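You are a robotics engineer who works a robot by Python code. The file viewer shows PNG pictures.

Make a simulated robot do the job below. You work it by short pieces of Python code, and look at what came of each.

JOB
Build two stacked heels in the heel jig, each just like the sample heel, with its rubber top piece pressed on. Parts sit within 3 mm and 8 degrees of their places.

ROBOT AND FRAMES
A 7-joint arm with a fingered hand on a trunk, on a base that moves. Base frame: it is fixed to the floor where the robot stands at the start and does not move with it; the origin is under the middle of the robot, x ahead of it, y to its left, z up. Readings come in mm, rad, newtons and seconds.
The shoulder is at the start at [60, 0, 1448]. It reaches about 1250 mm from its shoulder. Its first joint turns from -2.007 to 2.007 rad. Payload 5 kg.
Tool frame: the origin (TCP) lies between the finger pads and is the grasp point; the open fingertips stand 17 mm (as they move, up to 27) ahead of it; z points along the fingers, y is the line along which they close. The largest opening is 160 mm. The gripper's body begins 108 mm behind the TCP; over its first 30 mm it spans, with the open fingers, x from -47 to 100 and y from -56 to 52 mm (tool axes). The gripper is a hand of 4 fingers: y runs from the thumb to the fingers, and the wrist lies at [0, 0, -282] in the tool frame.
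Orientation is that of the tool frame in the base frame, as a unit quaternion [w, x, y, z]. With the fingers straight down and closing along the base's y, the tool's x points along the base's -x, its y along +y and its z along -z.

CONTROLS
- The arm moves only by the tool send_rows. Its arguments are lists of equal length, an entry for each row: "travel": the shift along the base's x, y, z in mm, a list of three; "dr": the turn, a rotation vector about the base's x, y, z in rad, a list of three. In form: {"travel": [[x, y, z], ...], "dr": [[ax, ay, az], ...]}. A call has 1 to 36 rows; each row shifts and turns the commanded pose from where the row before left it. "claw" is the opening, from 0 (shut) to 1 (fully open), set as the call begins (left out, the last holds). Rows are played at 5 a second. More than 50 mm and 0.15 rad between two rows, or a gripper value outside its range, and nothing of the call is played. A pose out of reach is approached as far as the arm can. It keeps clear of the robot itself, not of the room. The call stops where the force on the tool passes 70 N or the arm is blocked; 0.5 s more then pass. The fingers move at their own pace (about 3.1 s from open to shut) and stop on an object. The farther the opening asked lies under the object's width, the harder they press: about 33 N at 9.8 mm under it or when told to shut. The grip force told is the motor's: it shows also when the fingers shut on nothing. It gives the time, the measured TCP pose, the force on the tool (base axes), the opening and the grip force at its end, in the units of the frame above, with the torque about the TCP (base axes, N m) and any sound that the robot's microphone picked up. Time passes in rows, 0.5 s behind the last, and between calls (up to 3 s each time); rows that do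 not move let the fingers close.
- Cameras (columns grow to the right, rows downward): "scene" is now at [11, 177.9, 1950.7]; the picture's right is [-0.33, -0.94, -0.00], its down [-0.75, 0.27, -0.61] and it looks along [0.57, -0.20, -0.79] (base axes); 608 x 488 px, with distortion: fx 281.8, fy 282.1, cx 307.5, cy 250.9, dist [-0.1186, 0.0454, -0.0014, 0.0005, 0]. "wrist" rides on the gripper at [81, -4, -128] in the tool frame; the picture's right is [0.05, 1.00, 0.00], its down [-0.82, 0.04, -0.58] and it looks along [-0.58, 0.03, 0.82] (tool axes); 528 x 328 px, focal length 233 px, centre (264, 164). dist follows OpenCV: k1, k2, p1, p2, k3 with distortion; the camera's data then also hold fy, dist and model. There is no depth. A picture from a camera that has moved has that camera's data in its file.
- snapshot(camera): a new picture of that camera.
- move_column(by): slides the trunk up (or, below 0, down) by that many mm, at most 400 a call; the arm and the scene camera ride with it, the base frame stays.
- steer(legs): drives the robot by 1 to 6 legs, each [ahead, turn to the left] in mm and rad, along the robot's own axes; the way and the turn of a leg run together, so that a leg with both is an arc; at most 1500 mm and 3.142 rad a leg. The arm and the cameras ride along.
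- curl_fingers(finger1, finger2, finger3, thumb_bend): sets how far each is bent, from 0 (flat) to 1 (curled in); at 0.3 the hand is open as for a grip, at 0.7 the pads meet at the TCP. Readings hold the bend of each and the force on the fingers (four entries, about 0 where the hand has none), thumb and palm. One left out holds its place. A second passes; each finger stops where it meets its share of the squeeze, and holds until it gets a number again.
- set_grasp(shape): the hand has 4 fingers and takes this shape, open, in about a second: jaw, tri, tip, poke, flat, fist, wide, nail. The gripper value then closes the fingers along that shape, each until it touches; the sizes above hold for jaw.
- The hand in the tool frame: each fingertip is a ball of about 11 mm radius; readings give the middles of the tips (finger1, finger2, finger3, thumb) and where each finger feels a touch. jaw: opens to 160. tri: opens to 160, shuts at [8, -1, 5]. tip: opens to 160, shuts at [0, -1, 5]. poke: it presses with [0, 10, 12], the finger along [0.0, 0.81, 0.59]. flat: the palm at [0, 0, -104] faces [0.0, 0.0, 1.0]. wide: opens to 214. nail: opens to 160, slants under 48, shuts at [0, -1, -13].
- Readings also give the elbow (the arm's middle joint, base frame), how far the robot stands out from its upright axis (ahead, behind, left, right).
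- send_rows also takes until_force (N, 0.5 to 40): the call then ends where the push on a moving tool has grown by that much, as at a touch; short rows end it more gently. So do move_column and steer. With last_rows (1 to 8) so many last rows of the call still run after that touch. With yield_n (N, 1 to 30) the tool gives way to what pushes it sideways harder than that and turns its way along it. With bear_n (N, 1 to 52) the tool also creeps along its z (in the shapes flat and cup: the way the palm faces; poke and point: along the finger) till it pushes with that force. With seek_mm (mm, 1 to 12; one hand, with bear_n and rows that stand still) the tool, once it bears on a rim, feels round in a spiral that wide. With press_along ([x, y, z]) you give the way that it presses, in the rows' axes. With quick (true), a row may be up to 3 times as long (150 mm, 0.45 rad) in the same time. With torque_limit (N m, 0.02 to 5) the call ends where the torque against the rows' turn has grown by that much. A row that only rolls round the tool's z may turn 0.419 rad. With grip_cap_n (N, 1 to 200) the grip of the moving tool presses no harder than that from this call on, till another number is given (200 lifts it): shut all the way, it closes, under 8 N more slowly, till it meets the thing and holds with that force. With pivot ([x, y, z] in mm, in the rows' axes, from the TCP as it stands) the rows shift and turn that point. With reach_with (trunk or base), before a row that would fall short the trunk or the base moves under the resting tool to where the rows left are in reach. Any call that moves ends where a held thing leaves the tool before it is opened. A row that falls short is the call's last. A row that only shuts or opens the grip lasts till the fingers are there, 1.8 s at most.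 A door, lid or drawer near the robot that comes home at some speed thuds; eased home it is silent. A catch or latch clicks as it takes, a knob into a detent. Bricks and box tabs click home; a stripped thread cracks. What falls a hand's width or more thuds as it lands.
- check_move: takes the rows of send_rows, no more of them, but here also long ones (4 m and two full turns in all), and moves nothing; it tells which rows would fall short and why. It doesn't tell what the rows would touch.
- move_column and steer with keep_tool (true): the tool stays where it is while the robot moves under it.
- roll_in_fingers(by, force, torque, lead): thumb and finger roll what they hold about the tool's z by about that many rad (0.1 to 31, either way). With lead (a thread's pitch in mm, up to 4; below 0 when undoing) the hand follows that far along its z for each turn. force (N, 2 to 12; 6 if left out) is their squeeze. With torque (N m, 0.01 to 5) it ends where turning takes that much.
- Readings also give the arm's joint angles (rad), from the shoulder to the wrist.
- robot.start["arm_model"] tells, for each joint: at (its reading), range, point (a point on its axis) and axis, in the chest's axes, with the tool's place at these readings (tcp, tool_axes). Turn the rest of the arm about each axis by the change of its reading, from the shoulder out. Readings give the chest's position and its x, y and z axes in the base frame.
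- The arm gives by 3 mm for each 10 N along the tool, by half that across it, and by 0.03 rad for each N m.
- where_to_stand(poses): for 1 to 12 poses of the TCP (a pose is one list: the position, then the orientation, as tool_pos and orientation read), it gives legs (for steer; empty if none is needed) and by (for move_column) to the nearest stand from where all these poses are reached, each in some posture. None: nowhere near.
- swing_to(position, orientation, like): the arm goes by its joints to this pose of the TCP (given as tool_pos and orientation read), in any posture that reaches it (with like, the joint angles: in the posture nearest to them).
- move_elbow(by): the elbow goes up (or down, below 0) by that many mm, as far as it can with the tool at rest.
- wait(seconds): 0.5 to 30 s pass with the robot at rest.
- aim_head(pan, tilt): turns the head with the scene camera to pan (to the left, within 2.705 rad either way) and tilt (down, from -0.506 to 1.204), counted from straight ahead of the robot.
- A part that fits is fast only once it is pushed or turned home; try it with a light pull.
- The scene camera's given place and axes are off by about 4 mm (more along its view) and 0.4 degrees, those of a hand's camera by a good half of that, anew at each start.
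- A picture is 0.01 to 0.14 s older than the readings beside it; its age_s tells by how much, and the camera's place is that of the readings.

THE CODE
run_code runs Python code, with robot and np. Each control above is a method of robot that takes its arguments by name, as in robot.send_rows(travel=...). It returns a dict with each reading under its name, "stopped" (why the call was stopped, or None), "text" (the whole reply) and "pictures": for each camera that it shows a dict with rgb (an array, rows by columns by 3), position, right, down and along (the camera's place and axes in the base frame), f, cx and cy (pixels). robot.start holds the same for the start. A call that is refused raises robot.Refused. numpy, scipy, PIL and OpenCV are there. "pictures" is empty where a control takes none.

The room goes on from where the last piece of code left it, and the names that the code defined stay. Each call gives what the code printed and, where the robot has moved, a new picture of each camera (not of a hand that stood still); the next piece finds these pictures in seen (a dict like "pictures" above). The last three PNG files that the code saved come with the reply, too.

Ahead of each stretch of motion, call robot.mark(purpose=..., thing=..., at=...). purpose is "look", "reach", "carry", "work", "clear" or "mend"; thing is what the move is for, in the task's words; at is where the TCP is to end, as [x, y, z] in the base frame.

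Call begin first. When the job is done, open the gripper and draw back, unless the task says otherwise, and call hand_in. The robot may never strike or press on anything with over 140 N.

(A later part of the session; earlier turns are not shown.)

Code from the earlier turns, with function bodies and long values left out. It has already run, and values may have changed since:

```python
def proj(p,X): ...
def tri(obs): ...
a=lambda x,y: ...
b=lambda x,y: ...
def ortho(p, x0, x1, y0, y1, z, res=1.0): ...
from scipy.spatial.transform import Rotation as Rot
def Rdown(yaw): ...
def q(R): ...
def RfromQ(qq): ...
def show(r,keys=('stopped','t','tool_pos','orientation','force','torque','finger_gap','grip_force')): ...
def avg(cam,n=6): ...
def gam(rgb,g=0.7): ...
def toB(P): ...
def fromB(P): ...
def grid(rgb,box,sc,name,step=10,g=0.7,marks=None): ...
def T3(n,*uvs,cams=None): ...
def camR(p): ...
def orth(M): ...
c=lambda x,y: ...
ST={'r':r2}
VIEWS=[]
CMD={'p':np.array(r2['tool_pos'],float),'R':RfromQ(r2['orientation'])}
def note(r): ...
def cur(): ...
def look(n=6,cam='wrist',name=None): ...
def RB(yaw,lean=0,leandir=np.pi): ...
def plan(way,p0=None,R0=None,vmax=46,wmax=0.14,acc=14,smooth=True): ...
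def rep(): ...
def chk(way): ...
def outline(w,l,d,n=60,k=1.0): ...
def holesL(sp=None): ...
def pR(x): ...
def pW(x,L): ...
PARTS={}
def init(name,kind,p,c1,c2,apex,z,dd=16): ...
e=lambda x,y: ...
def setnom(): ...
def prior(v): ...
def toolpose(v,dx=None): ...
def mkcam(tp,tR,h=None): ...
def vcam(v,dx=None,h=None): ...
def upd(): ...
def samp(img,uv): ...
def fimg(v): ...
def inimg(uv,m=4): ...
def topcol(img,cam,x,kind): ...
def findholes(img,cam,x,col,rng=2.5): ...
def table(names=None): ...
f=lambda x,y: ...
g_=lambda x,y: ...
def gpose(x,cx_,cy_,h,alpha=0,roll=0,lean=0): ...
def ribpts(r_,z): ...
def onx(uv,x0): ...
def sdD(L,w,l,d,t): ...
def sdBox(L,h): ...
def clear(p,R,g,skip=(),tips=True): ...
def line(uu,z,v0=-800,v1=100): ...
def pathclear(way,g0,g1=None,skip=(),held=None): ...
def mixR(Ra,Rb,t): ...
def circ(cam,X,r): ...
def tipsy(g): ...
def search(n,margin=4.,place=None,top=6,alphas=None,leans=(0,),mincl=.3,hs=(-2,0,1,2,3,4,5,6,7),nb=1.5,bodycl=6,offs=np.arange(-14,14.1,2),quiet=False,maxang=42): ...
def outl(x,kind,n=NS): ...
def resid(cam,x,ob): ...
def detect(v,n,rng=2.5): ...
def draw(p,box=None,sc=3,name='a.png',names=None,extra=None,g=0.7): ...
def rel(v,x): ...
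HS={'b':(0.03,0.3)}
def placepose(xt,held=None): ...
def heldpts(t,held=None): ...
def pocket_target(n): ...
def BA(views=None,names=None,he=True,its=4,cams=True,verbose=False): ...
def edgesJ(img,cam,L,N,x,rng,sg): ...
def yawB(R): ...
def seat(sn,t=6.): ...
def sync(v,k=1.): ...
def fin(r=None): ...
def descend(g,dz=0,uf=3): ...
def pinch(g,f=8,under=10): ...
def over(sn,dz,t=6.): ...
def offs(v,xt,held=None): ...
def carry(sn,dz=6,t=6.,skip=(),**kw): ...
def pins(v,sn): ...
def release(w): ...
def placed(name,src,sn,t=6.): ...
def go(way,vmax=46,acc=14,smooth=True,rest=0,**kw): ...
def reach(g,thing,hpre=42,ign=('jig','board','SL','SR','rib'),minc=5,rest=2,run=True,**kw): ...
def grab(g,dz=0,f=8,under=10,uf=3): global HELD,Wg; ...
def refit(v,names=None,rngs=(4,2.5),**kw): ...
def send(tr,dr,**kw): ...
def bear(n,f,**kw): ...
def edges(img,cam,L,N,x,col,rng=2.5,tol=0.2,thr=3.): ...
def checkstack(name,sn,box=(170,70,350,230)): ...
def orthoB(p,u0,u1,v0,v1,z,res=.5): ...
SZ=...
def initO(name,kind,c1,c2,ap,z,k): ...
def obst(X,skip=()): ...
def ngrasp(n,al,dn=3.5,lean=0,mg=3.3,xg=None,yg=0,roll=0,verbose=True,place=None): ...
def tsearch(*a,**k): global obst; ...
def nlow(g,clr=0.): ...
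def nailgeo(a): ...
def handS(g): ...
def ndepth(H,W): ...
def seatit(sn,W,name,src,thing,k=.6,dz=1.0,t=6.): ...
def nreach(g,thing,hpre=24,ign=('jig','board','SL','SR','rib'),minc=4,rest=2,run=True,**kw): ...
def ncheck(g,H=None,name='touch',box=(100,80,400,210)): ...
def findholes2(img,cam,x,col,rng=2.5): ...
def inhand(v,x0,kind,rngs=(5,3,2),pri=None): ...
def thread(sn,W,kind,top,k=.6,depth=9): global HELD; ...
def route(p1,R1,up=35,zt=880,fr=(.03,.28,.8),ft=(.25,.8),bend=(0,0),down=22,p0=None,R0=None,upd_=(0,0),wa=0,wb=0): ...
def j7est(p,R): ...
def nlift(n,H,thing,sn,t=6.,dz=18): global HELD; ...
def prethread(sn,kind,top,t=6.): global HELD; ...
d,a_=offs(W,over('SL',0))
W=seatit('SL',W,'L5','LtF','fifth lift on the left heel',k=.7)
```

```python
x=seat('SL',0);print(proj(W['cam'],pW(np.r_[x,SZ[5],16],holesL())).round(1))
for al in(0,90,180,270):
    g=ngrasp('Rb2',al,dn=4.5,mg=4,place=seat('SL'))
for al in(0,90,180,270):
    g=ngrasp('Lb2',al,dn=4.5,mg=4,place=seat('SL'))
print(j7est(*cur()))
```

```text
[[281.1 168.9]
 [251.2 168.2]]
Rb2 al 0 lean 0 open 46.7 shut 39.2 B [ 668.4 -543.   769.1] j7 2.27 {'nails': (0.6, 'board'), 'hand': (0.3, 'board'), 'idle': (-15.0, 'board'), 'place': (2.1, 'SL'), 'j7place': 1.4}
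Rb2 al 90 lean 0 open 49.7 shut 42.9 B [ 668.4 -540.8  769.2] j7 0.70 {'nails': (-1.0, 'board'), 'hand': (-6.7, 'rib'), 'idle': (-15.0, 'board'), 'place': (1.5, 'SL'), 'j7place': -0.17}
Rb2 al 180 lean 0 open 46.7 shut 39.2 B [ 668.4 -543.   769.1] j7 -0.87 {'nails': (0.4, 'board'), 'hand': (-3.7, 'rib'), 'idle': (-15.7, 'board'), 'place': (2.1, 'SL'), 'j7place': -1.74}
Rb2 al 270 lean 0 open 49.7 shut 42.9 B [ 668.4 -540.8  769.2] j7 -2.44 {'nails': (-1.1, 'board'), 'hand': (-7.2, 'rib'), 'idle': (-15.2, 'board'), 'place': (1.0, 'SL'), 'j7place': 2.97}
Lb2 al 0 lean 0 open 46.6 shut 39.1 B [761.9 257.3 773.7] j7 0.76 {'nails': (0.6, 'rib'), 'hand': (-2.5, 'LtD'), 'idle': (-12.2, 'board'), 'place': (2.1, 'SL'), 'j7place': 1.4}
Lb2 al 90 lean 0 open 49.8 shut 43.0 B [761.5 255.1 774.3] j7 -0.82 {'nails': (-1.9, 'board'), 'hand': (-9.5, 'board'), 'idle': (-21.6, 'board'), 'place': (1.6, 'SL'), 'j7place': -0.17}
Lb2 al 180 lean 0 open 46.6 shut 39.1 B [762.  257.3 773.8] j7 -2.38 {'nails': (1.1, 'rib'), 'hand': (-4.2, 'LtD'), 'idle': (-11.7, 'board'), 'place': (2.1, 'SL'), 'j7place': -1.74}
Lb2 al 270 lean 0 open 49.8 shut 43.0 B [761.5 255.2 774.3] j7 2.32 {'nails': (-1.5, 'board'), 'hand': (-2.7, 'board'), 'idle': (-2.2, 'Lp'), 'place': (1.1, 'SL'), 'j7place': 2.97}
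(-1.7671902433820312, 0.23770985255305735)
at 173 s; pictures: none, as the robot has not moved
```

```python
def worst(g,a=None,bs=(0.03,),k=5):
    HS['b']=bs;S=handS(a or g['ao']);HS['b']=(0.03,.22);o=obst(g['p']+g['R'].apply(S[:,:3]),(g['n'],));L=[]
    for kk,v in o.items():
        for i in np.argsort(v-S[:,3])[:3]:L.append((round(float(v[i]-S[i,3]),1),kk,int(i),S[i].round(0).tolist(),toB(g['p']+g['R'].apply(S[i,:3])).round(0).tolist()))
    for l in sorted(L)[:k]:print('   ',l)
for al,lean,xg,roll in((180,0,None,0),(180,5,None,0),(180,-5,None,0),(180,0,-6,0),(180,0,-10,0),(180,0,None,-2),(0,0,None,0)):
    g=ngrasp('Rb2',al,dn=4.5,mg=4,lean=lean,xg=xg,roll=roll,place=seat('SL'));worst(g,k=4)
```

```text
Rb2 al 180 lean 0 open 46.7 shut 39.2 B [ 668.4 -543.   769.1] j7 -0.87 {'nails': (0.4, 'board'), 'hand': (-3.7, 'rib'), 'idle': (-15.7, 'board'), 'place': (2.1, 'SL'), 'j7place': -1.74}
    (-3.7, 'rib', 24, [30.0, 124.0, -13.0, 10.0], [791.0, -509.0, 781.0])
    (0.3, 'board', 6, [0.0, 34.0, -12.0, 10.0], [702.0, -542.0, 781.0])
    (0.4, 'board', 0, [0.0, 28.0, -2.0, 1.0], [696.0, -542.0, 771.0])
    (0.5, 'board', 15, [0.0, -36.0, -14.0, 12.0], [633.0, -544.0, 783.0])
Rb2 al 180 lean 5 open 46.7 shut 39.2 B [ 668.4 -542.8  769.1] j7 -0.89 {'nails': (0.2, 'board'), 'hand': (-1.6, 'board'), 'idle': (-18.2, 'board'), 'place': (2.1, 'SL'), 'j7place': -1.73}
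    (-1.6, 'board', 25, [-30.0, 124.0, -13.0, 10.0], [793.0, -570.0, 779.0])
    (-1.1, 'rib', 24, [30.0, 124.0, -13.0, 10.0], [791.0, -510.0, 784.0])
    (0.2, 'board', 3, [-5.0, 29.0, -2.0, 1.0], [697.0, -547.0, 771.0])
    (0.3, 'board', 6, [0.0, 34.0, -12.0, 10.0], [702.0, -543.0, 781.0])
Rb2 al 180 lean -5 open 46.7 shut 39.2 B [ 668.4 -543.3  769.1] j7 -0.85 {'nails': (0.2, 'board'), 'hand': (-5.8, 'rib'), 'idle': (-18.3, 'board'), 'place': (2.1, 'SL'), 'j7place': -1.75}
    (-5.8, 'rib', 24, [30.0, 124.0, -13.0, 10.0], [791.0, -509.0, 779.0])
    (-1.6, 'board', 24, [30.0, 124.0, -13.0, 10.0], [791.0, -509.0, 779.0])
    (0.2, 'board', 2, [5.0, 29.0, -2.0, 1.0], [697.0, -537.0, 771.0])
    (0.3, 'board', 6, [0.0, 34.0, -12.0, 10.0], [702.0, -541.0, 781.0])
Rb2 al 180 lean 0 open 46.7 shut 39.2 B [ 668.5 -544.5  769.1] j7 -0.87 {'nails': (0.4, 'board'), 'hand': (-2.5, 'rib'), 'idle': (-15.7, 'board'), 'place': (2.1, 'SL'), 'j7place': -1.74}
    (-2.5, 'rib', 24, [30.0, 124.0, -13.0, 10.0], [791.0, -511.0, 781.0])
    (0.3, 'board', 6, [0.0, 34.0, -12.0, 10.0], [702.0, -543.0, 781.0])
    (0.4, 'board', 0, [0.0, 28.0, -2.0, 1.0], [696.0, -544.0, 771.0])
    (0.5, 'board', 15, [0.0, -36.0, -14.0, 12.0], [633.0, -546.0, 783.0])
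Rb2 al 180 lean 0 open 46.7 shut 39.2 B [ 668.3 -540.5  769.1] j7 -0.87 {'nails': (0.4, 'board'), 'hand': (-5.3, 'rib'), 'idle': (-15.7, 'board'), 'place': (2.1, 'SL'), 'j7place': -1.74}
    (-5.3, 'rib', 24, [30.0, 124.0, -13.0, 10.0], [791.0, -507.0, 781.0])
    (0.3, 'board', 6, [0.0, 34.0, -12.0, 10.0], [702.0, -539.0, 781.0])
    (0.4, 'board', 0, [0.0, 28.0, -2.0, 1.0], [696.0, -540.0, 771.0])
    (0.5, 'board', 15, [0.0, -36.0, -14.0, 12.0], [632.0, -542.0, 783.0])
Rb2 al 180 lean 0 open 46.7 shut 39.2 B [ 668.5 -543.   769.1] j7 -0.88 {'nails': (-0.2, 'board'), 'hand': (-0.7, 'board'), 'idle': (-12.2, 'board'), 'place': (2.0, 'SL'), 'j7place': -1.76}
    (-0.7, 'board', 15, [0.0, -36.0, -14.0, 12.0], [632.0, -544.0, 781.0])
    (-0.2, 'board', 1, [0.0, -28.0, -2.0, 1.0], [641.0, -544.0, 771.0])
    (-0.2, 'rib', 24, [30.0, 124.0, -13.0, 10.0], [791.0, -509.0, 786.0])
    (0.1, 'board', 4, [6.0, -29.0, -3.0, 1.0], [640.0, -537.0, 771.0])
Rb2 al 0 lean 0 open 46.7 shut 39.2 B [ 668.4 -543.   769.1] j7 2.27 {'nails': (0.6, 'board'), 'hand': (0.3, 'board'), 'idle': (-15.0, 'board'), 'place': (2.1, 'SL'), 'j7place': 1.4}
    (0.3, 'board', 15, [0.0, -36.0, -14.0, 12.0], [704.0, -542.0, 783.0])
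    (0.6, 'board', 0, [0.0, 28.0, -2.0, 1.0], [641.0, -544.0, 771.0])
    (0.6, 'board', 6, [0.0, 34.0, -12.0, 10.0], [635.0, -544.0, 781.0])
    (1.0, 'rib', 24, [30.0, 124.0, -13.0, 10.0], [546.0, -577.0, 782.0])
at 173 s; pictures: none, as the robot has not moved
```

```python
def ngrasp(n,al,dn=3.5,lean=0,mg=3.3,xg=None,yg=0,roll=0,verbose=True,place=None,dyaw=0):
    P=PARTS[n];x=P['x'];w,l,d=x[6:9];xc=d-l+w/2;A1=w*(d-xc);A2=np.pi*w*w/8;com=(A1*(d+xc)/2+A2*(xc-2*w/(3*np.pi)))/(A1+A2)
    across=al%180==0;span=w if across else l;cx_=(com if xg is None else xg) if across else d-l/2
    aa=np.arange(10,90,.1);ng=np.array([nailgeo(a)[2][0]-nailgeo(a)[3][0] for a in aa]);ac=np.interp(span,ng,aa);ao=np.interp(span+2*mg,ng,aa)
    fc,tc,fn,tn=nailgeo(ac);r0=np.arctan2(fn[1]-tn[1],fn[0]-tn[0])
    R=pR(x)*Rot.from_euler('z',np.radians(al+dyaw))*Rot.from_euler('x',np.pi)*Rot.from_euler('x',np.radians(roll))*Rot.from_euler('y',np.radians(lean))*Rot.from_euler('x',-r0)
    p=pW(x,np.array([cx_,yg,-dn]))-R.apply([0,(fn[0]+tn[0])/2,(fn[1]+tn[1])/2])
    res={}
    for lab,sel,bs in(('nails',slice(0,6),(0.03,)),('hand',slice(6,None),(0.03,)),('idle',slice(6,None),(0.03,.22))):
        HS['b']=bs;m=(1e9,'')
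        for a in((ao,ac) if lab!='idle' else (ac,)):
            S=handS(a)[sel];o=obst(p+R.apply(S[:,:3]),(n,))
            for k,v in o.items():m=min(m,(round(float((v-S[:,3]).min()),1),k))
        res[lab]=m
    HS['b']=(0.03,.22)
    G=dict(n=n,p=p,R=R,gap=ac,ao=ao,margin=(ao-ac)/2,al=al,res=res,ask=span-18)
    if place is not None:
        Rr=pR(place)*pR(x).inv();pp=place[:3]+Rr.apply(p-x[:3]);S=handS(ac+4)[6:];o=obst(pp+(Rr*R).apply(S[:,:3]),(n,));res['place']=min((round(float((v-S[:,3]).min()),1),k) for k,v in o.items());res['j7place']=round(j7est(pp,Rr*R)[0],2)
    if verbose:print(n,'al',al,'lean',lean,'open %.1f shut %.1f'%(ao,ac),'B',toB(p).round(1),'j7 %.2f'%j7est(p,R)[0],res)
    return G
def nreach(g,thing,hpre=24,ign=('jig','board','SL','SR','rib'),minc=4,rest=2,run=True,**kw):
    kw.setdefault('up',max(30,850-CMD['p'][2]));kw.setdefault('zt',max(872,CMD['p'][2]+kw['up']+10));kw.setdefault('down',26)
    way=route(g['p']+[0,0,hpre],g['R'],**kw);HS['b']=(0.03,);pc=pathclear(way,ST['r']['finger_gap'],g['ao']);HS['b']=(0.03,.22);print(pc,len(plan(way)[0]))
    tr,dr,_,_=plan(way+[(g['p'],g['R'])],vmax=70,wmax=.22,acc=70);txt=robot.check_move(travel=tr.tolist(),dr=dr.tolist())['text'];print(txt.split('\n')[0])
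    if min(v[0] for k,v in pc if not(k in ign and v[1]<.05))<minc or not run or 'every row is in reach' not in txt:print('NOT RUN',txt);return None
    robot.mark(purpose="reach",thing=thing,at=g['p'].tolist())
    r=go(way,claw=g['ao']/160,rest=rest);fin()
    if 'out of reach' in r['text']:print(r['text']);CMD['p'],CMD['R']=cur()
    W=look(8,name='pre'+g['n']);old=PARTS[g['n']]['x'].copy();refit(W,rngs=(4,2.5));table([g['n']]);print('moved',(PARTS[g['n']]['x']-old)[:3].round(1));sync(W,0);draw(W,None,2.4,'a.png',g=.6);return W
for dy in(-3,-4,3):
    g=ngrasp('Rb2',180,dn=4.5,mg=4,xg=-6.5,dyaw=dy,roll=-.7,place=seat('SL'));worst(g,k=5)
g=nlow(ngrasp('Rb2',180,dn=4.5,mg=4,xg=-6.5,dyaw=-3.5,roll=-.7,place=seat('SL')))
W=nreach(g,'sixth lift (brown) on the right tray',up=45,run=False)
```

```text
Rb2 al 180 lean 0 open 46.7 shut 39.2 B [ 668.5 -544.   769.1] j7 -0.82 {'nails': (0.5, 'board'), 'hand': (-2.4, 'rib'), 'idle': (-14.4, 'board'), 'place': (2.4, 'SL'), 'j7place': -1.7}
    (-2.4, 'rib', 25, [-30.0, 124.0, -13.0, 10.0], [791.0, -577.0, 783.0])
    (0.1, 'board', 15, [0.0, -36.0, -14.0, 12.0], [632.0, -543.0, 782.0])
    (0.5, 'board', 1, [0.0, -28.0, -2.0, 1.0], [641.0, -543.0, 771.0])
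    (0.7, 'board', 0, [0.0, 28.0, -2.0, 1.0], [696.0, -545.0, 771.0])
    (3.3, 'rib', 24, [30.0, 124.0, -13.0, 10.0], [793.0, -517.0, 783.0])
Rb2 al 180 lean 0 open 46.7 shut 39.2 B [ 668.5 -544.   769.1] j7 -0.80 {'nails': (0.5, 'board'), 'hand': (-3.6, 'rib'), 'idle': (-14.4, 'board'), 'place': (2.4, 'SL'), 'j7place': -1.68}
    (-3.6, 'rib', 25, [-30.0, 124.0, -13.0, 10.0], [791.0, -579.0, 783.0])
    (0.1, 'board', 15, [0.0, -36.0, -14.0, 12.0], [632.0, -543.0, 782.0])
    (0.5, 'board', 1, [0.0, -28.0, -2.0, 1.0], [641.0, -543.0, 771.0])
    (0.7, 'board', 0, [0.0, 28.0, -2.0, 1.0], [696.0, -545.0, 771.0])
    (5.3, 'rib', 24, [30.0, 124.0, -13.0, 10.0], [793.0, -519.0, 783.0])
Rb2 al 180 lean 0 open 46.7 shut 39.2 B [ 668.5 -544.   769.1] j7 -0.93 {'nails': (0.5, 'board'), 'hand': (-4.4, 'rib'), 'idle': (-14.4, 'board'), 'place': (2.4, 'SL'), 'j7place': -1.8}
    (-4.4, 'rib', 24, [30.0, 124.0, -13.0, 10.0], [789.0, -504.0, 783.0])
    (0.1, 'board', 15, [0.0, -36.0, -14.0, 12.0], [633.0, -547.0, 782.0])
    (0.5, 'board', 1, [0.0, -28.0, -2.0, 1.0], [641.0, -546.0, 771.0])
    (0.7, 'board', 0, [0.0, 28.0, -2.0, 1.0], [696.0, -542.0, 771.0])
    (7.7, 'rib', 26, [30.0, 113.0, -26.0, 12.0], [778.0, -505.0, 796.0])
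Rb2 al 180 lean 0 open 46.7 shut 39.2 B [ 668.5 -544.   769.1] j7 -0.81 {'nails': (0.5, 'board'), 'hand': (-3.1, 'rib'), 'idle': (-14.4, 'board'), 'place': (2.4, 'SL'), 'j7place': -1.69}
roll -1.77 (j5+j7 now -1.45) -> -0.81 turn -89 res [-1. -1.  0.]
[('SL', (-0.1, 0.0)), ('Rb2', (17.7, 1.0)), ('rib', (19.5, 1.0)), ('board', (23.3, 1.0))] 15
every row is in reach
NOT RUN every row is in reach
fingertips at the last pose, as now bent (base frame): [[900.0, -294.0, 782.0], [819.0, -344.0, 780.0], [914.0, -353.0, 782.0], [750.0, -361.0, 781.0]]
at 173 s; pictures: scene, wrist
```

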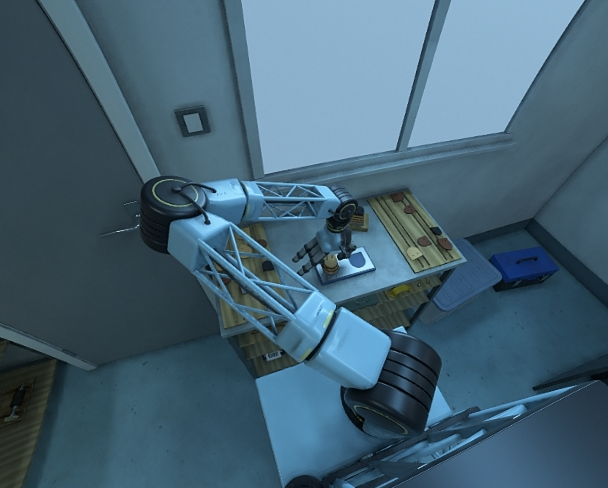

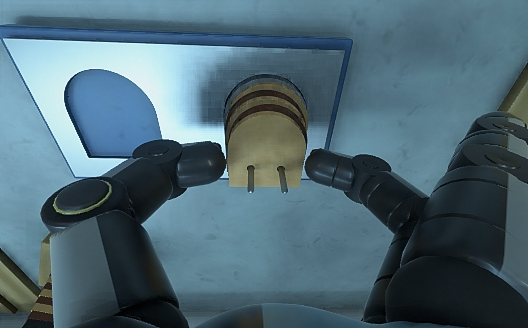

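```python
print(obst(np.array([fromB([850,-318,870])])))
g=nlow(ngrasp('Rb2',180,dn=4.5,mg=4,xg=-6.8,dyaw=-1,roll=-.7,place=seat('SL')));worst(g,k=5)
W=nreach(g,'sixth lift (brown) on the right tray',up=45)
```

```text
{'board': array([109.]), 'rib': array([181.86399863]), 'wall': array([160.984]), 'sill': array([117.97223511]), 'frame': array([142.37988712]), 'Rt1': array([255.02225932]), 'Rb2': array([278.6644074]), 'Rb3': array([347.20726337]), 'Rr': array([329.68822258]), 'Rb5': array([258.25582868]), 'Rb6': array([255.57670113]), 'LtA': array([556.61145441]), 'LtB': array([456.33216477]), 'LtC': array([459.98390039]), 'Lb1': array([397.40394669]), 'LtD': array([557.56812413]), 'Lb2': array([562.26535427]), 'Lr': array([409.27780775]), 'Lp': array([494.8282574]), 'sample': array([19.18503875]), 'SL': array([224.08316696]), 'jig': array([154.34531448])}
Rb2 al 180 lean 0 open 46.7 shut 39.2 B [ 668.5 -543.7  769.1] j7 -0.86 {'nails': (0.5, 'board'), 'hand': (-0.6, 'rib'), 'idle': (-14.4, 'board'), 'place': (2.4, 'SL'), 'j7place': -1.73}
    (-0.9, 'rib', 24, [30.0, 124.0, -13.0, 10.0], [791.0, -512.0, 782.0])
    (-0.4, 'board', 15, [0.0, -36.0, -14.0, 12.0], [632.0, -544.0, 782.0])
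    (0.0, 'board', 1, [0.0, -28.0, -2.0, 1.0], [641.0, -544.0, 771.0])
    (0.2, 'board', 0, [0.0, 28.0, -2.0, 1.0], [696.0, -543.0, 771.0])
    (0.8, 'rib', 25, [-30.0, 124.0, -13.0, 10.0], [792.0, -572.0, 782.0])
roll -1.77 (j5+j7 now -1.45) -> -0.86 turn -87 res [-1. -1.  0.]
[('SL', (-0.1, 0.0)), ('Rb2', (17.7, 1.0)), ('rib', (20.2, 1.0)), ('board', (23.3, 1.0))] 15
every row is in reach
B [ 669.1 -544.7  790.6] err [ 0.7 -1.  -2. ] [-0.004 -0.     0.008] F [-0.2, 0.8, 0.4] gap 48.8 grip 0.0 j [0.07, 1.463, -1.314, 1.676, 1.494, 1.302, -1.745] 
 tips [[29.7, 123.0, -13.4], [-0.1, 34.2, -12.2], [-29.6, 123.8, -15.5], [-0.2, -35.6, -14.4]] ff [0.0, 0.0, 0.0, 0.0, 0.0, 0.0] bend [0.02, 0.62, 0.02, 0.46] touch None t 177.2
{'Rt1': (39, 1, 0.64), 'Rb2': (84, 2, 1.12), 'Rb3': (84, 2, 0.84)} HE [ 1.434  -1.5174 -1.6488  0.0005  0.0023  0.001  -0.1595]
Rb2  [ 668.8 -550.4  776. ] yaw -88.3 tilt rx,ry [-0.2 -0. ] wld [47.3 51.2 16. ] sd [0.2  0.06] [0.1 0.1]
moved [0.2 0.1 0. ]
true-cmd [-1.47 -0.75 -1.54] [-0.0056  0.0005  0.0082]
at 177 s; pictures: scene, wrist, a.png
```

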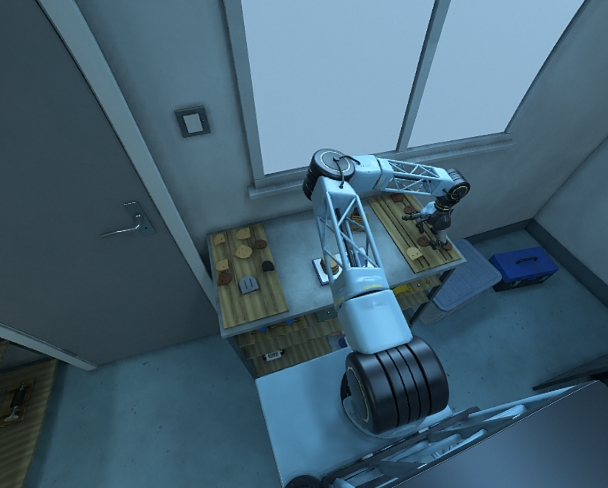

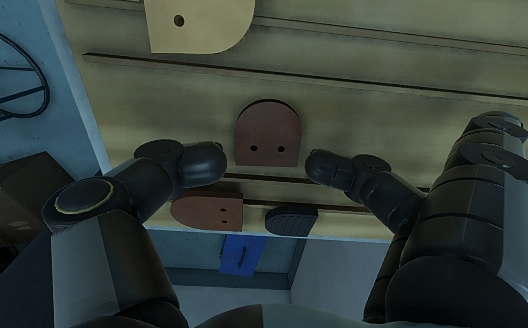

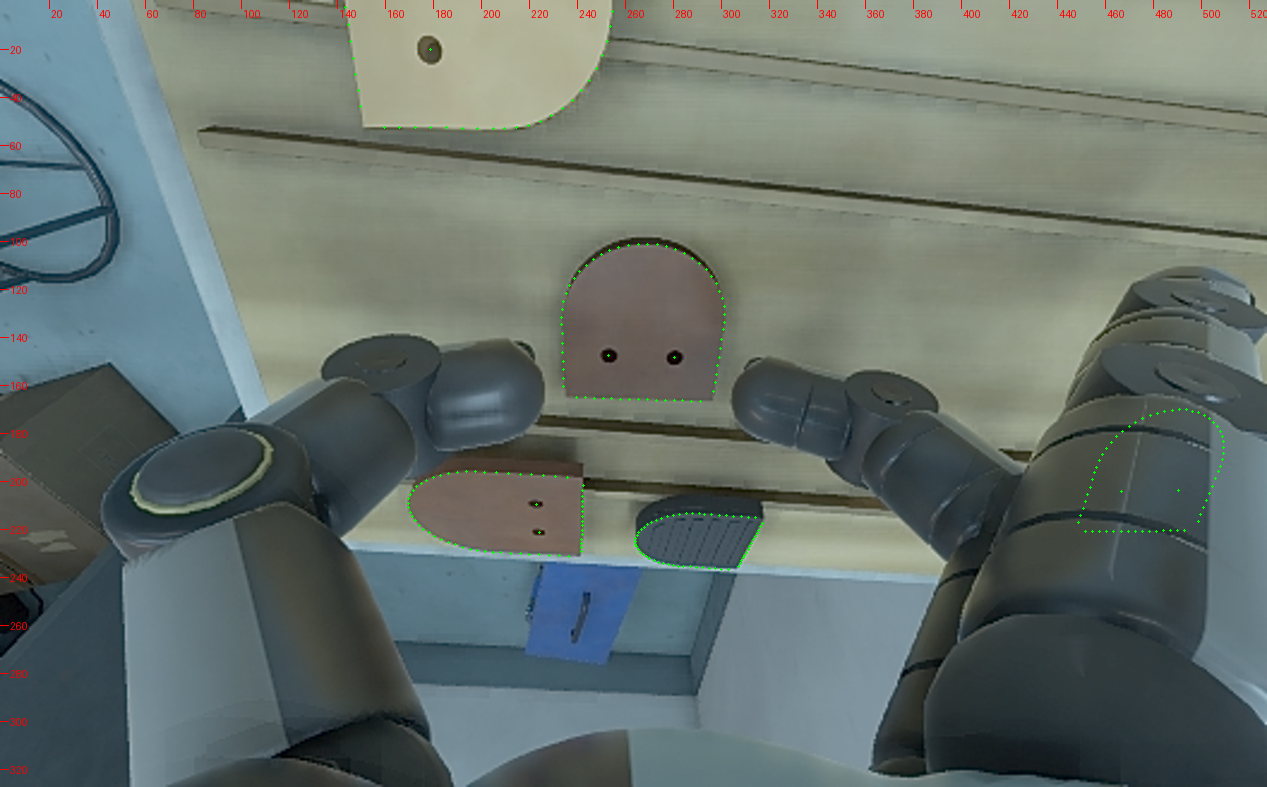

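```python
_look0=look
def look(n=6,cam='wrist',name=None):
    p=_look0(n,cam,name);p['loose']=2.;return p
W['loose']=2.5;refit(W,rngs=(2.5,))
g=nlow(ngrasp('Rb2',180,dn=4.5,mg=4,xg=-6.8,dyaw=-1,roll=-.7,place=seat('SL')))
sync(W,.75);r=go([(g['p']-[0,0,2.5],g['R'])],vmax=4,acc=3,until_force=2.5);fin();print(r['stopped'])
W,H=ncheck(g)
```

```text
{'Rt1': (39, 1, 0.73), 'Rb2': (84, 2, 1.05), 'Rb3': (84, 2, 0.83)} HE [ 1.4345 -1.4793 -1.6487  0.0005  0.0024  0.0011 -0.1572]
Rb2 al 180 lean 0 open 46.7 shut 39.2 B [ 668.5 -543.6  769.1] j7 -0.85 {'nails': (0.5, 'board'), 'hand': (-0.6, 'rib'), 'idle': (-14.5, 'board'), 'place': (2.4, 'SL'), 'j7place': -1.73}
true-cmd [-1.62 -0.82 -1.79] [-0.008   0.0017  0.0086]
STOPPED stopped in row 7: the force on the tool changed by as much as was asked; the commanded pose now lies on the row's line, as far along as the tool got
B [ 667.8 -543.7  767.1] err [-0.7 -0.  -0. ] [ 0.006 -0.004 -0.004] F [-0.5, -0.9, 1.7] gap 48.4 grip 0.0 j [0.079, 1.477, -1.288, 1.667, 1.511, 1.288, -1.738] 
 tips [[29.7, 123.0, -13.4], [-0.1, 34.2, -12.2], [-29.6, 123.8, -15.5], [-0.2, -35.6, -14.4]] ff [1.1, 0.1, 0.1, 0.0, 0.4, 0.0] bend [0.02, 0.62, 0.02, 0.46] touch [[37.1, 123.0, -6.2], None, None, [-0.2, -36.2, -1.0]] t 179.3
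stopped in row 7: the force on the tool changed by as much as was asked; the commanded pose now lies on the row's line, as far along as the tool got
inhand p [-8.09  1.34 -7.06] yaw,rx,ry [-178.8   -0.8   -1. ] chg [-1.1 -0.4  1.4] [ 0.1 -0.7  0.1] n 78 2 rms 0.62 sd [0.2  0.06 0.3 ] [0.3 0.4 0.4] holes [[281.5, 169.02, 2.56], [250.85, 168.51, 2.43]]
finger nail depth 3.9 edge gap 3.3 at [-7.6 27. ] pad centre h 5.7
thumb nail depth 4.2 edge gap 4.9 at [ -8.8 -28.5] pad centre h 7.0
at 179 s; pictures: scene, wrist, a.png
```

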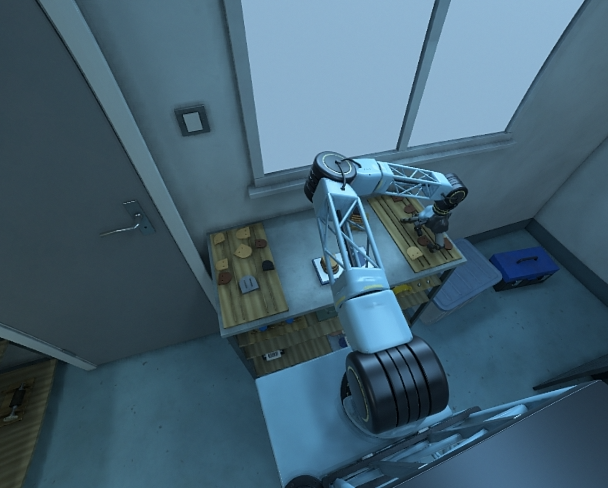

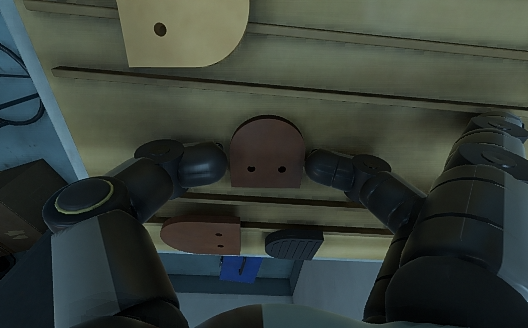

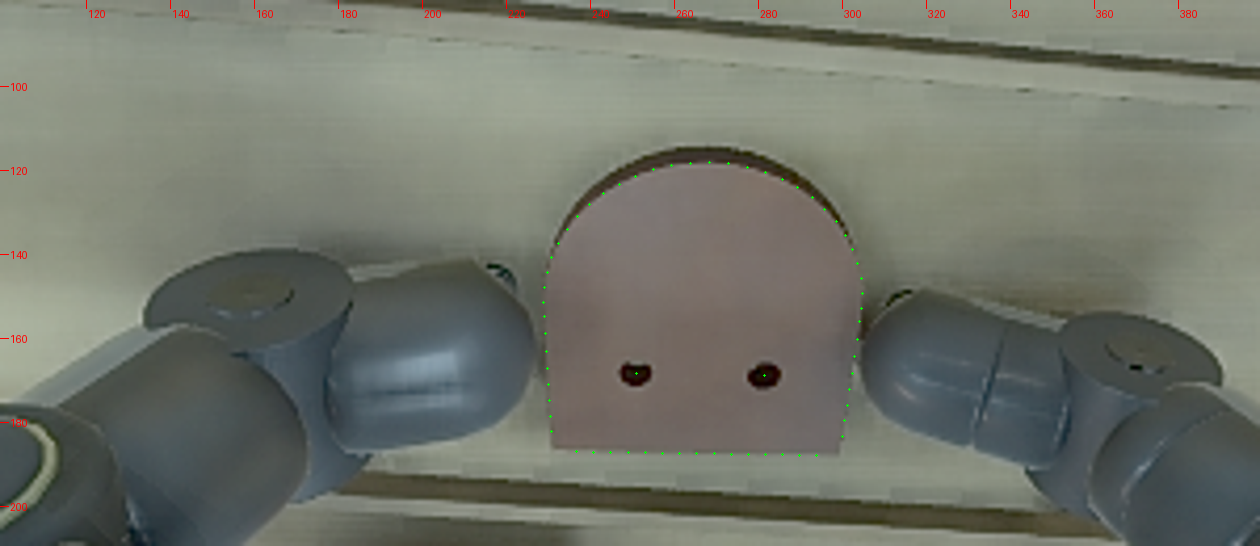

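```python
r=bear(6,5,claw=29.5/160,grip_cap_n=7)
W,H=ncheck(g,H,name='grip')
```

```text
B [ 671.3 -545.2  770.1] err [ 2.8 -1.5  0. ] [ 0.007 -0.019 -0.008] F [4.6, -0.5, 6.1] gap 38.8 grip 6.6 j [0.08, 1.47, -1.286, 1.672, 1.524, 1.285, -1.744] 
 tips [[29.7, 111.9, -4.9], [-0.1, 30.1, -12.1], [-30.3, 110.7, -3.8], [0.5, -32.5, -14.0]] ff [4.9, 5.3, 4.4, 0.1, 5.1, 0.1] bend [0.13, 0.65, 0.14, 0.5] touch [[37.3, 112.1, -1.0], [-2.7, 23.5, -1.7], [-33.0, 110.8, 1.9], [-0.9, -22.6, -3.4]] t 181.8
 stopped None
inhand p [-7.93  0.76 -5.36] yaw,rx,ry [-179.4   -1.1   -1.1] chg [ 0.2 -0.6  1.7] [-0.3 -0.1 -0.6] n 60 2 rms 0.57 sd [0.26 0.07 0.41] [0.4 0.5 0.5] holes [[280.49, 167.41, 2.52], [250.14, 166.74, 2.4]]
finger nail depth 2.1 edge gap -0.5 at [-7.7 23.1] pad centre h 7.4
thumb nail depth 2.8 edge gap 1.1 at [ -8.3 -24.7] pad centre h 8.2
at 182 s; pictures: scene, wrist, a.png
```

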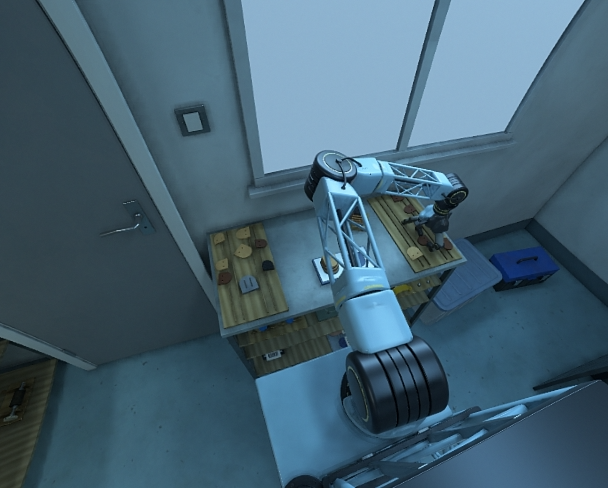

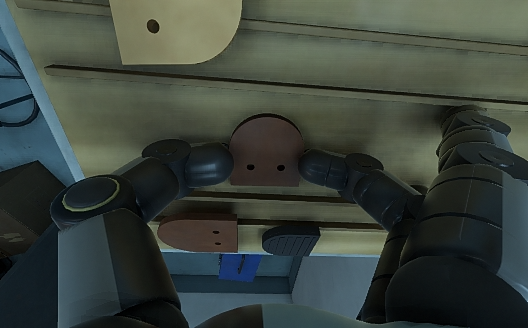

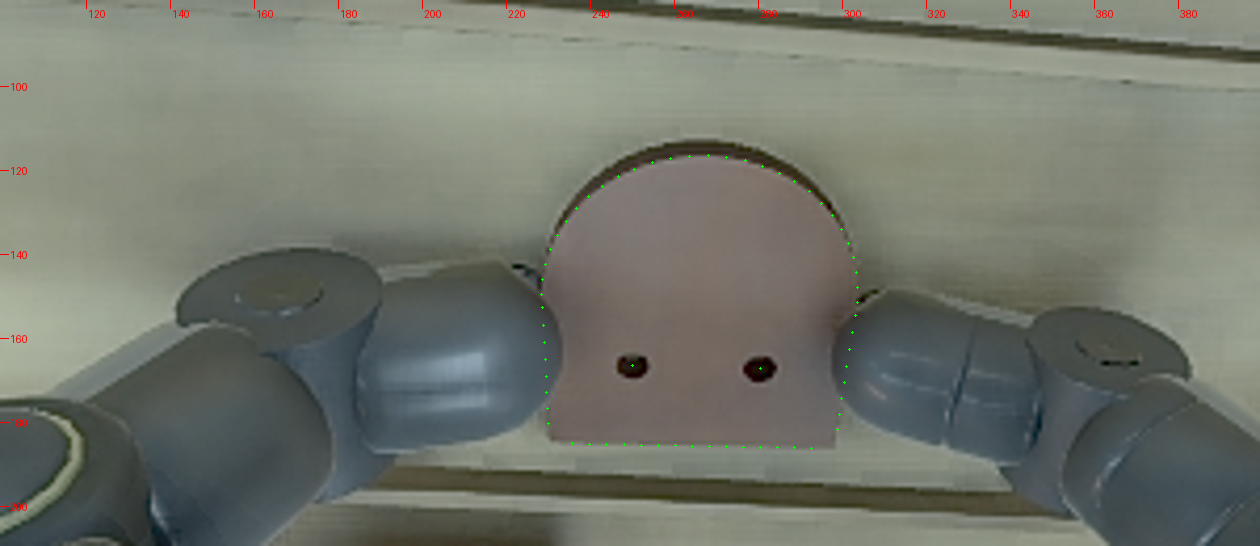

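```python
W=nlift('Rb2',H,"sixth lift (brown) to the left heel",'SL',dz=22)
way,pc=carry('SL',up=45);chk(way)
```

```text
B [ 669.7 -545.2  788.9] err [ 1.2 -1.5 -3.2] [ 0.005 -0.002  0.001] F [-0.4, -0.3, 1.0] gap 38.6 grip 3.0 j [0.077, 1.447, -1.302, 1.672, 1.48, 1.297, -1.733] 
 tips [[30.3, 104.1, -0.1], [-0.1, 30.1, -12.1], [-30.0, 104.4, 0.5], [0.5, -32.5, -14.0]] ff [0.0, 2.8, 0.0, 0.1, 2.7, 0.0] bend [0.19, 0.65, 0.19, 0.5] touch [None, [-3.4, 23.6, -1.7], None, [-0.8, -23.4, -3.0]] t 183.3
inhand p [-7.55  0.96 -5.64] yaw,rx,ry [-179.5   -1.5   -1.1] chg [ 0.4  0.2 -0.3] [-0.4  0.  -0.1] n 62 2 rms 0.41 sd [0.24 0.07 0.37] [0.3 0.5 0.4] holes [[280.81, 167.14, 2.47], [250.41, 166.54, 2.44]]
finger nail depth 2.2 edge gap -0.7 at [-7.4 22.9] pad centre h 7.4
thumb nail depth 3.3 edge gap 1.3 at [ -7.8 -24.9] pad centre h 7.6
roll -0.86 (j5+j7 now -0.25) -> -1.75 turn 86 res [ 1. -1. -0.]
[('rib', (4.4, 0.0)), ('board', (8.5, 0.0)), ('SL', (12.6, 1.0)), ('Rb3', (24.3, 0.0))] 15
every row is in reach
fingertips at the last pose, as now bent (base frame): [[645.0, 151.0, 845.0], [690.0, 85.0, 855.0], [704.0, 164.0, 844.0], [703.0, 24.0, 855.0]]
at 183 s; pictures: scene, wrist, a.png
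```

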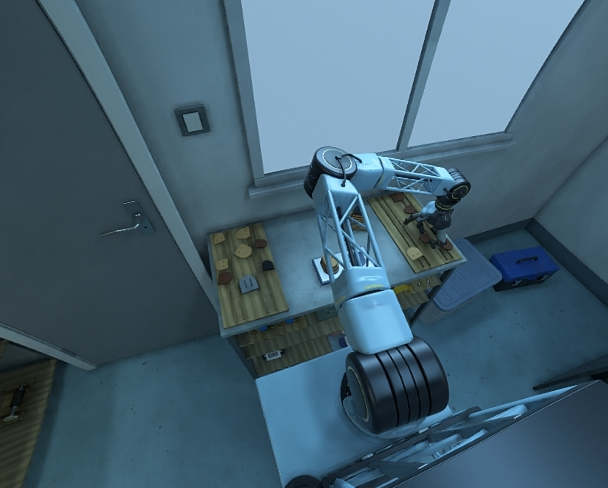

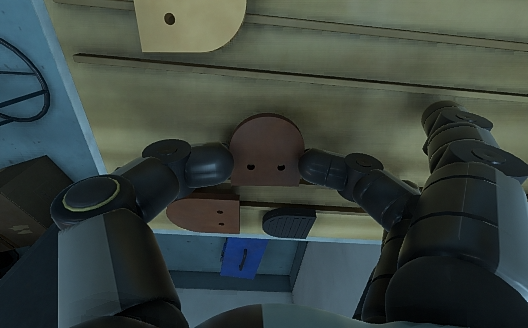

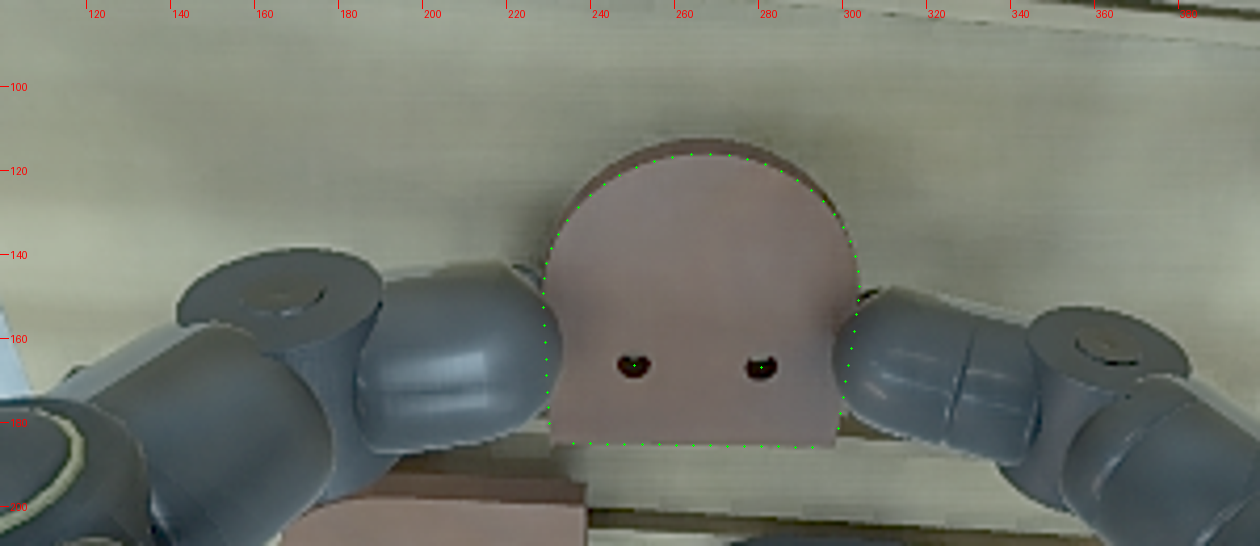

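```python
r=go(way,vmax=36,acc=10,rest=2);fin();print([l for l in r['text'].split('\n') if 'reach' in l or 'elbow' in l])
W=prethread('SL','brown',['L5'])
```

```text
B [ 686.3 -126.5  840.2] err [-0.1  0.7 -4. ] [0.001 0.004 0.003] F [-0.8, -0.3, 0.9] gap 37.8 grip 2.9 j [-0.752, 1.223, -1.306, 2.21, 1.414, 1.19, -2.892] 
 tips [[30.3, 107.0, -1.9], [0.7, 30.2, -11.0], [-29.9, 107.0, -1.9], [-0.3, -32.5, -13.6]] ff [0.0, 3.1, 0.0, 0.0, 3.1, 0.1] bend [0.17, 0.65, 0.17, 0.51] touch [None, [-3.7, 23.6, -2.0], None, [-1.3, -22.7, -2.9]] t 187.3
['elbow: [481.2, 410.4, 1303.5]']
inhand p [-7.18  0.88 -5.85] yaw,rx,ry [-179.1   -1.1   -0.8] chg [ 0.4 -0.1 -0.2] [0.4 0.3 0.4] n 54 2 rms 1.43 sd [0.3  0.09 0.46] [0.4 0.5 0.5] holes [[280.81, 166.68, 2.56], [250.52, 166.21, 2.54]]
{'J': (60, 0, 0.3), 'JR': (79, 0, 0.21)} HE [ 1.4126 -1.4884 -1.6487  0.0004  0.0024  0.0011 -0.1807]
part vs target [-0.06 -0.66  2.73] rot(part axes) [0.54 0.63 0.29]
true-cmd [ 0.29 -0.57 -3.45] [ 0.0008  0.0053 -0.0021]
at 187 s; pictures: scene, wrist, a.png
```

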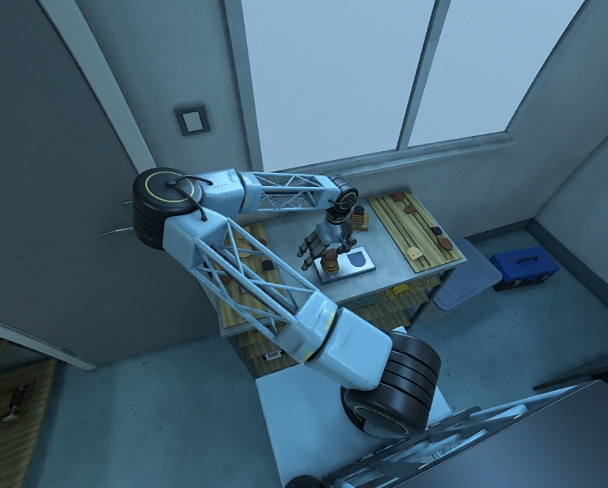

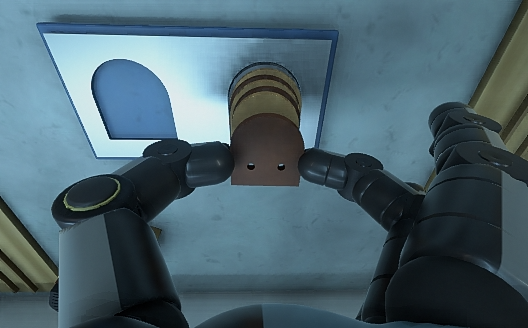

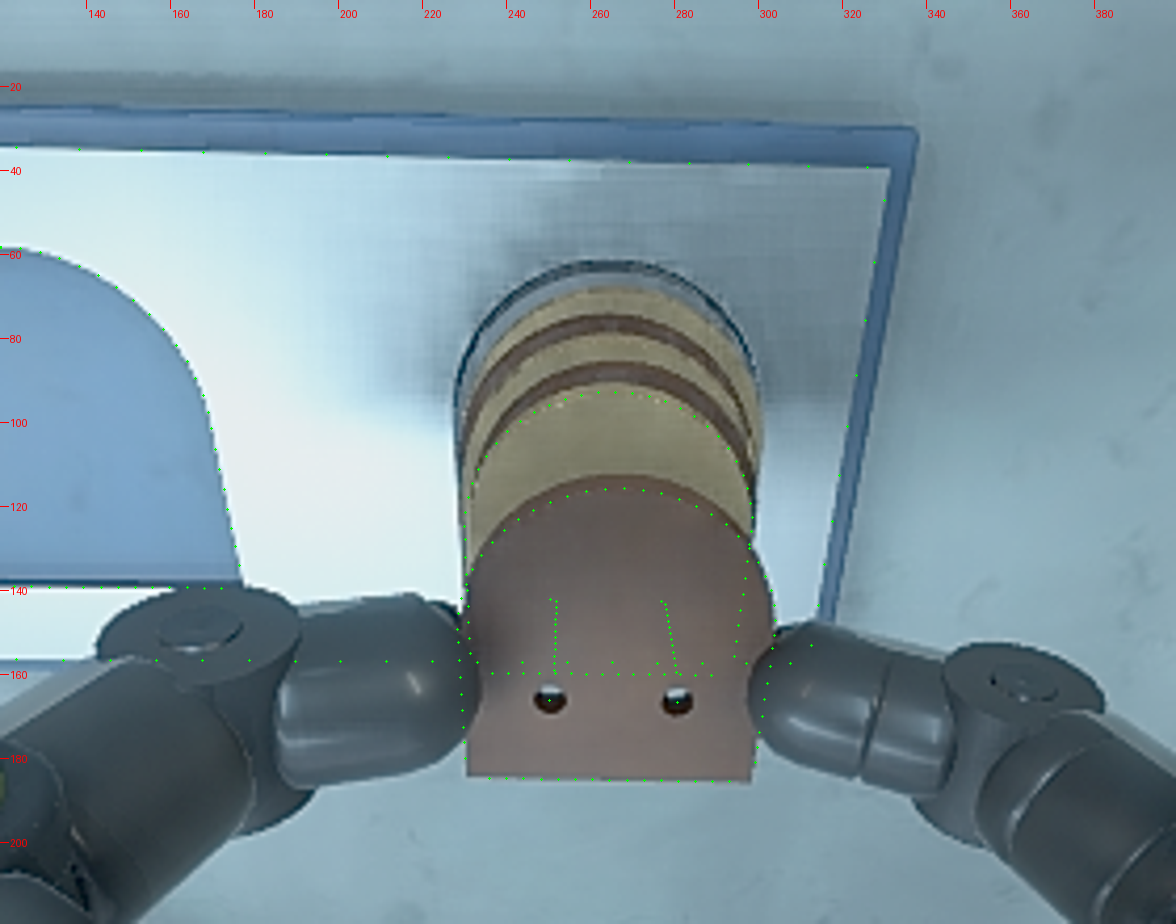

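```python
robot.mark(purpose="carry",thing="sixth lift (brown) onto the pins of the left heel",at=placepose(seat('SL'))[0].tolist())
W=thread('SL',W,'brown',['L5'],k=.6)
```

```text
true-cmd [ 0.29 -0.57 -3.45] [ 0.0008  0.0053 -0.0021]
B [ 687.4 -126.   827.7] err [ 0.7  1.1 -1.3] [ 0.004  0.001 -0.004] F [-0.8, 0.9, 0.3] gap 38.0 grip 2.9 j [-0.75, 1.23, -1.283, 2.217, 1.449, 1.169, -2.897] 
 tips [[30.5, 108.9, -2.9], [0.7, 30.2, -11.0], [-30.5, 108.1, -2.6], [-0.3, -32.5, -13.6]] ff [0.1, 3.1, 0.1, 0.1, 3.0, 0.0] bend [0.15, 0.65, 0.16, 0.5] touch [None, [-2.5, 24.5, -0.6], None, [-0.9, -23.0, -1.4]] t 188.8
stopped None
inhand p [-7.22  0.78 -5.85] yaw,rx,ry [-179.2   -1.4   -1. ] chg [-0.  -0.1  0. ] [-0.3 -0.3 -0.1] n 57 2 rms 1.02 sd [0.31 0.09 0.48] [0.4 0.5 0.5] holes [[280.63, 166.92, 2.72], [250.35, 166.28, 2.62]]
{'J': (52, 0, 0.35), 'JR': (77, 0, 0.21)} HE [ 1.407  -1.4898 -1.6486  0.0004  0.0024  0.0011 -0.1951]
part vs target [ 0.46  0.77 -9.17] rot(part axes) [ 0.35 -0.05 -0.27]
true-cmd [ 0.46  0.84 -0.18] [ 0.0062  0.0005 -0.0048]
at 189 s; pictures: scene, wrist, a.png
```

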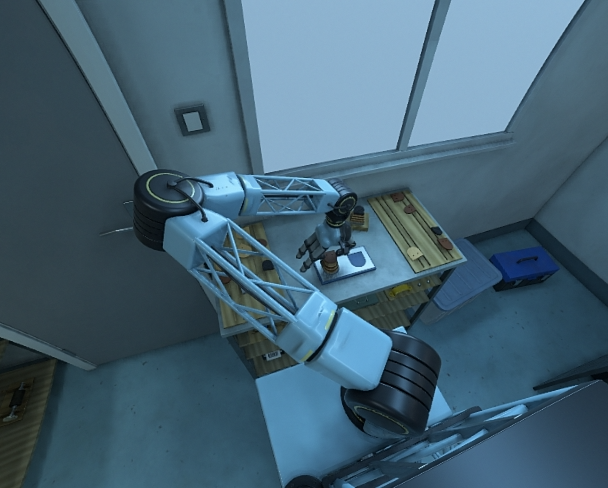

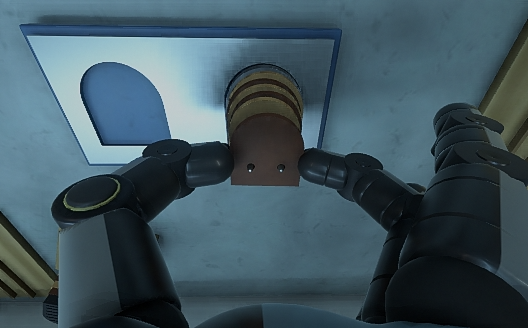

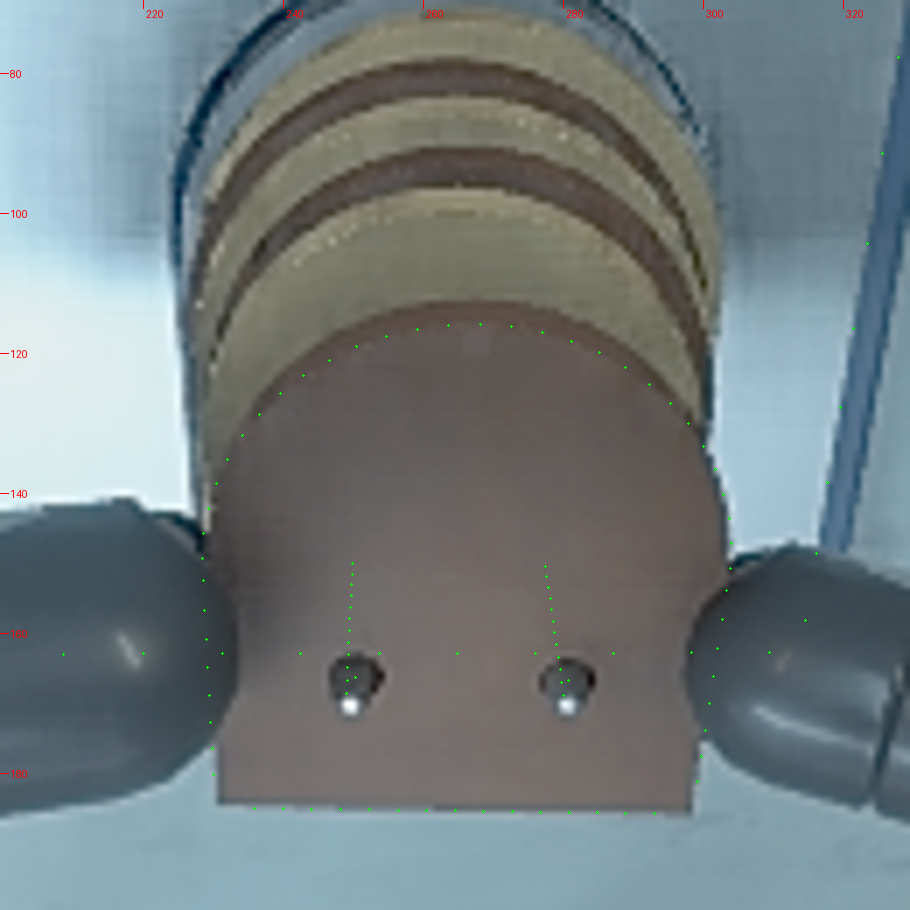

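```python
def checkstack(name,sn,box=(170,70,350,230)):
    W=look(8,name='rel'+name);refit(W,names=['J','JR' if sn=='SL' else 'JL'],rngs=(3,2));sync(W,0)
    x=PARTS[name]['x'];print('seat holes at',proj(W['cam'],pW(x,holesL())).round(1).tolist())
    draw(W,box,6,'a.png',g=.6,extra=[pins(W,sn)],names=['J',name]);PARTS[name]['on']=False;return W
W=seatit('SL',W,'L6','Rb2','sixth lift on the left heel',k=.6)
```

```text
true-cmd [ 0.46  0.84 -0.18] [ 0.0062  0.0005 -0.0048]
STOPPED stopped in row 4: the force on the tool changed by as much as was asked; the commanded pose now lies on the row's line, as far along as the tool got
B [ 687.2 -126.8  815.5] err [ 0.5  0.2 -0.5] [-0.002  0.    -0.004] F [0.4, 0.4, 1.6] gap 38.4 grip 3.9 j [-0.749, 1.255, -1.264, 2.215, 1.477, 1.161, -2.904] 
 tips [[29.3, 106.8, -1.9], [-0.2, 29.8, -12.6], [-29.6, 107.6, -2.3], [-0.2, -31.8, -14.7]] ff [0.0, 3.5, 0.0, 0.0, 3.7, 0.1] bend [0.17, 0.65, 0.17, 0.5] touch [None, [-0.4, 24.7, -2.1], None, [-1.6, -22.9, -2.5]] t 190.5
above seat [0.5 0.2 0.5]
B [ 687.3 -126.5  815.3] err [ 0.5  0.5 -0.9] [-0.003  0.     0.004] F [0.0, -0.7, 0.6] gap 47.9 grip 0.1 j [-0.747, 1.255, -1.264, 2.215, 1.477, 1.159, -2.911] 
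 tips [[29.5, 123.5, -13.9], [0.0, 34.2, -11.5], [-30.4, 124.2, -15.3], [0.9, -35.9, -13.7]] ff [0.1, 0.1, 0.1, 0.0, 0.0, 0.0] bend [0.02, 0.62, 0.02, 0.46] touch None t 192.2
{'J': (41, 0, 0.34), 'JR': (72, 0, 0.2)} HE [ 1.4071 -1.4923 -1.6486  0.0004  0.0024  0.0011 -0.2028]
true-cmd [-0.01  0.28 -1.03] [-0.0018 -0.0004  0.0045]
seat holes at [[280.3, 166.6], [249.9, 166.0]]
at 192 s; pictures: scene, wrist, a.png
```

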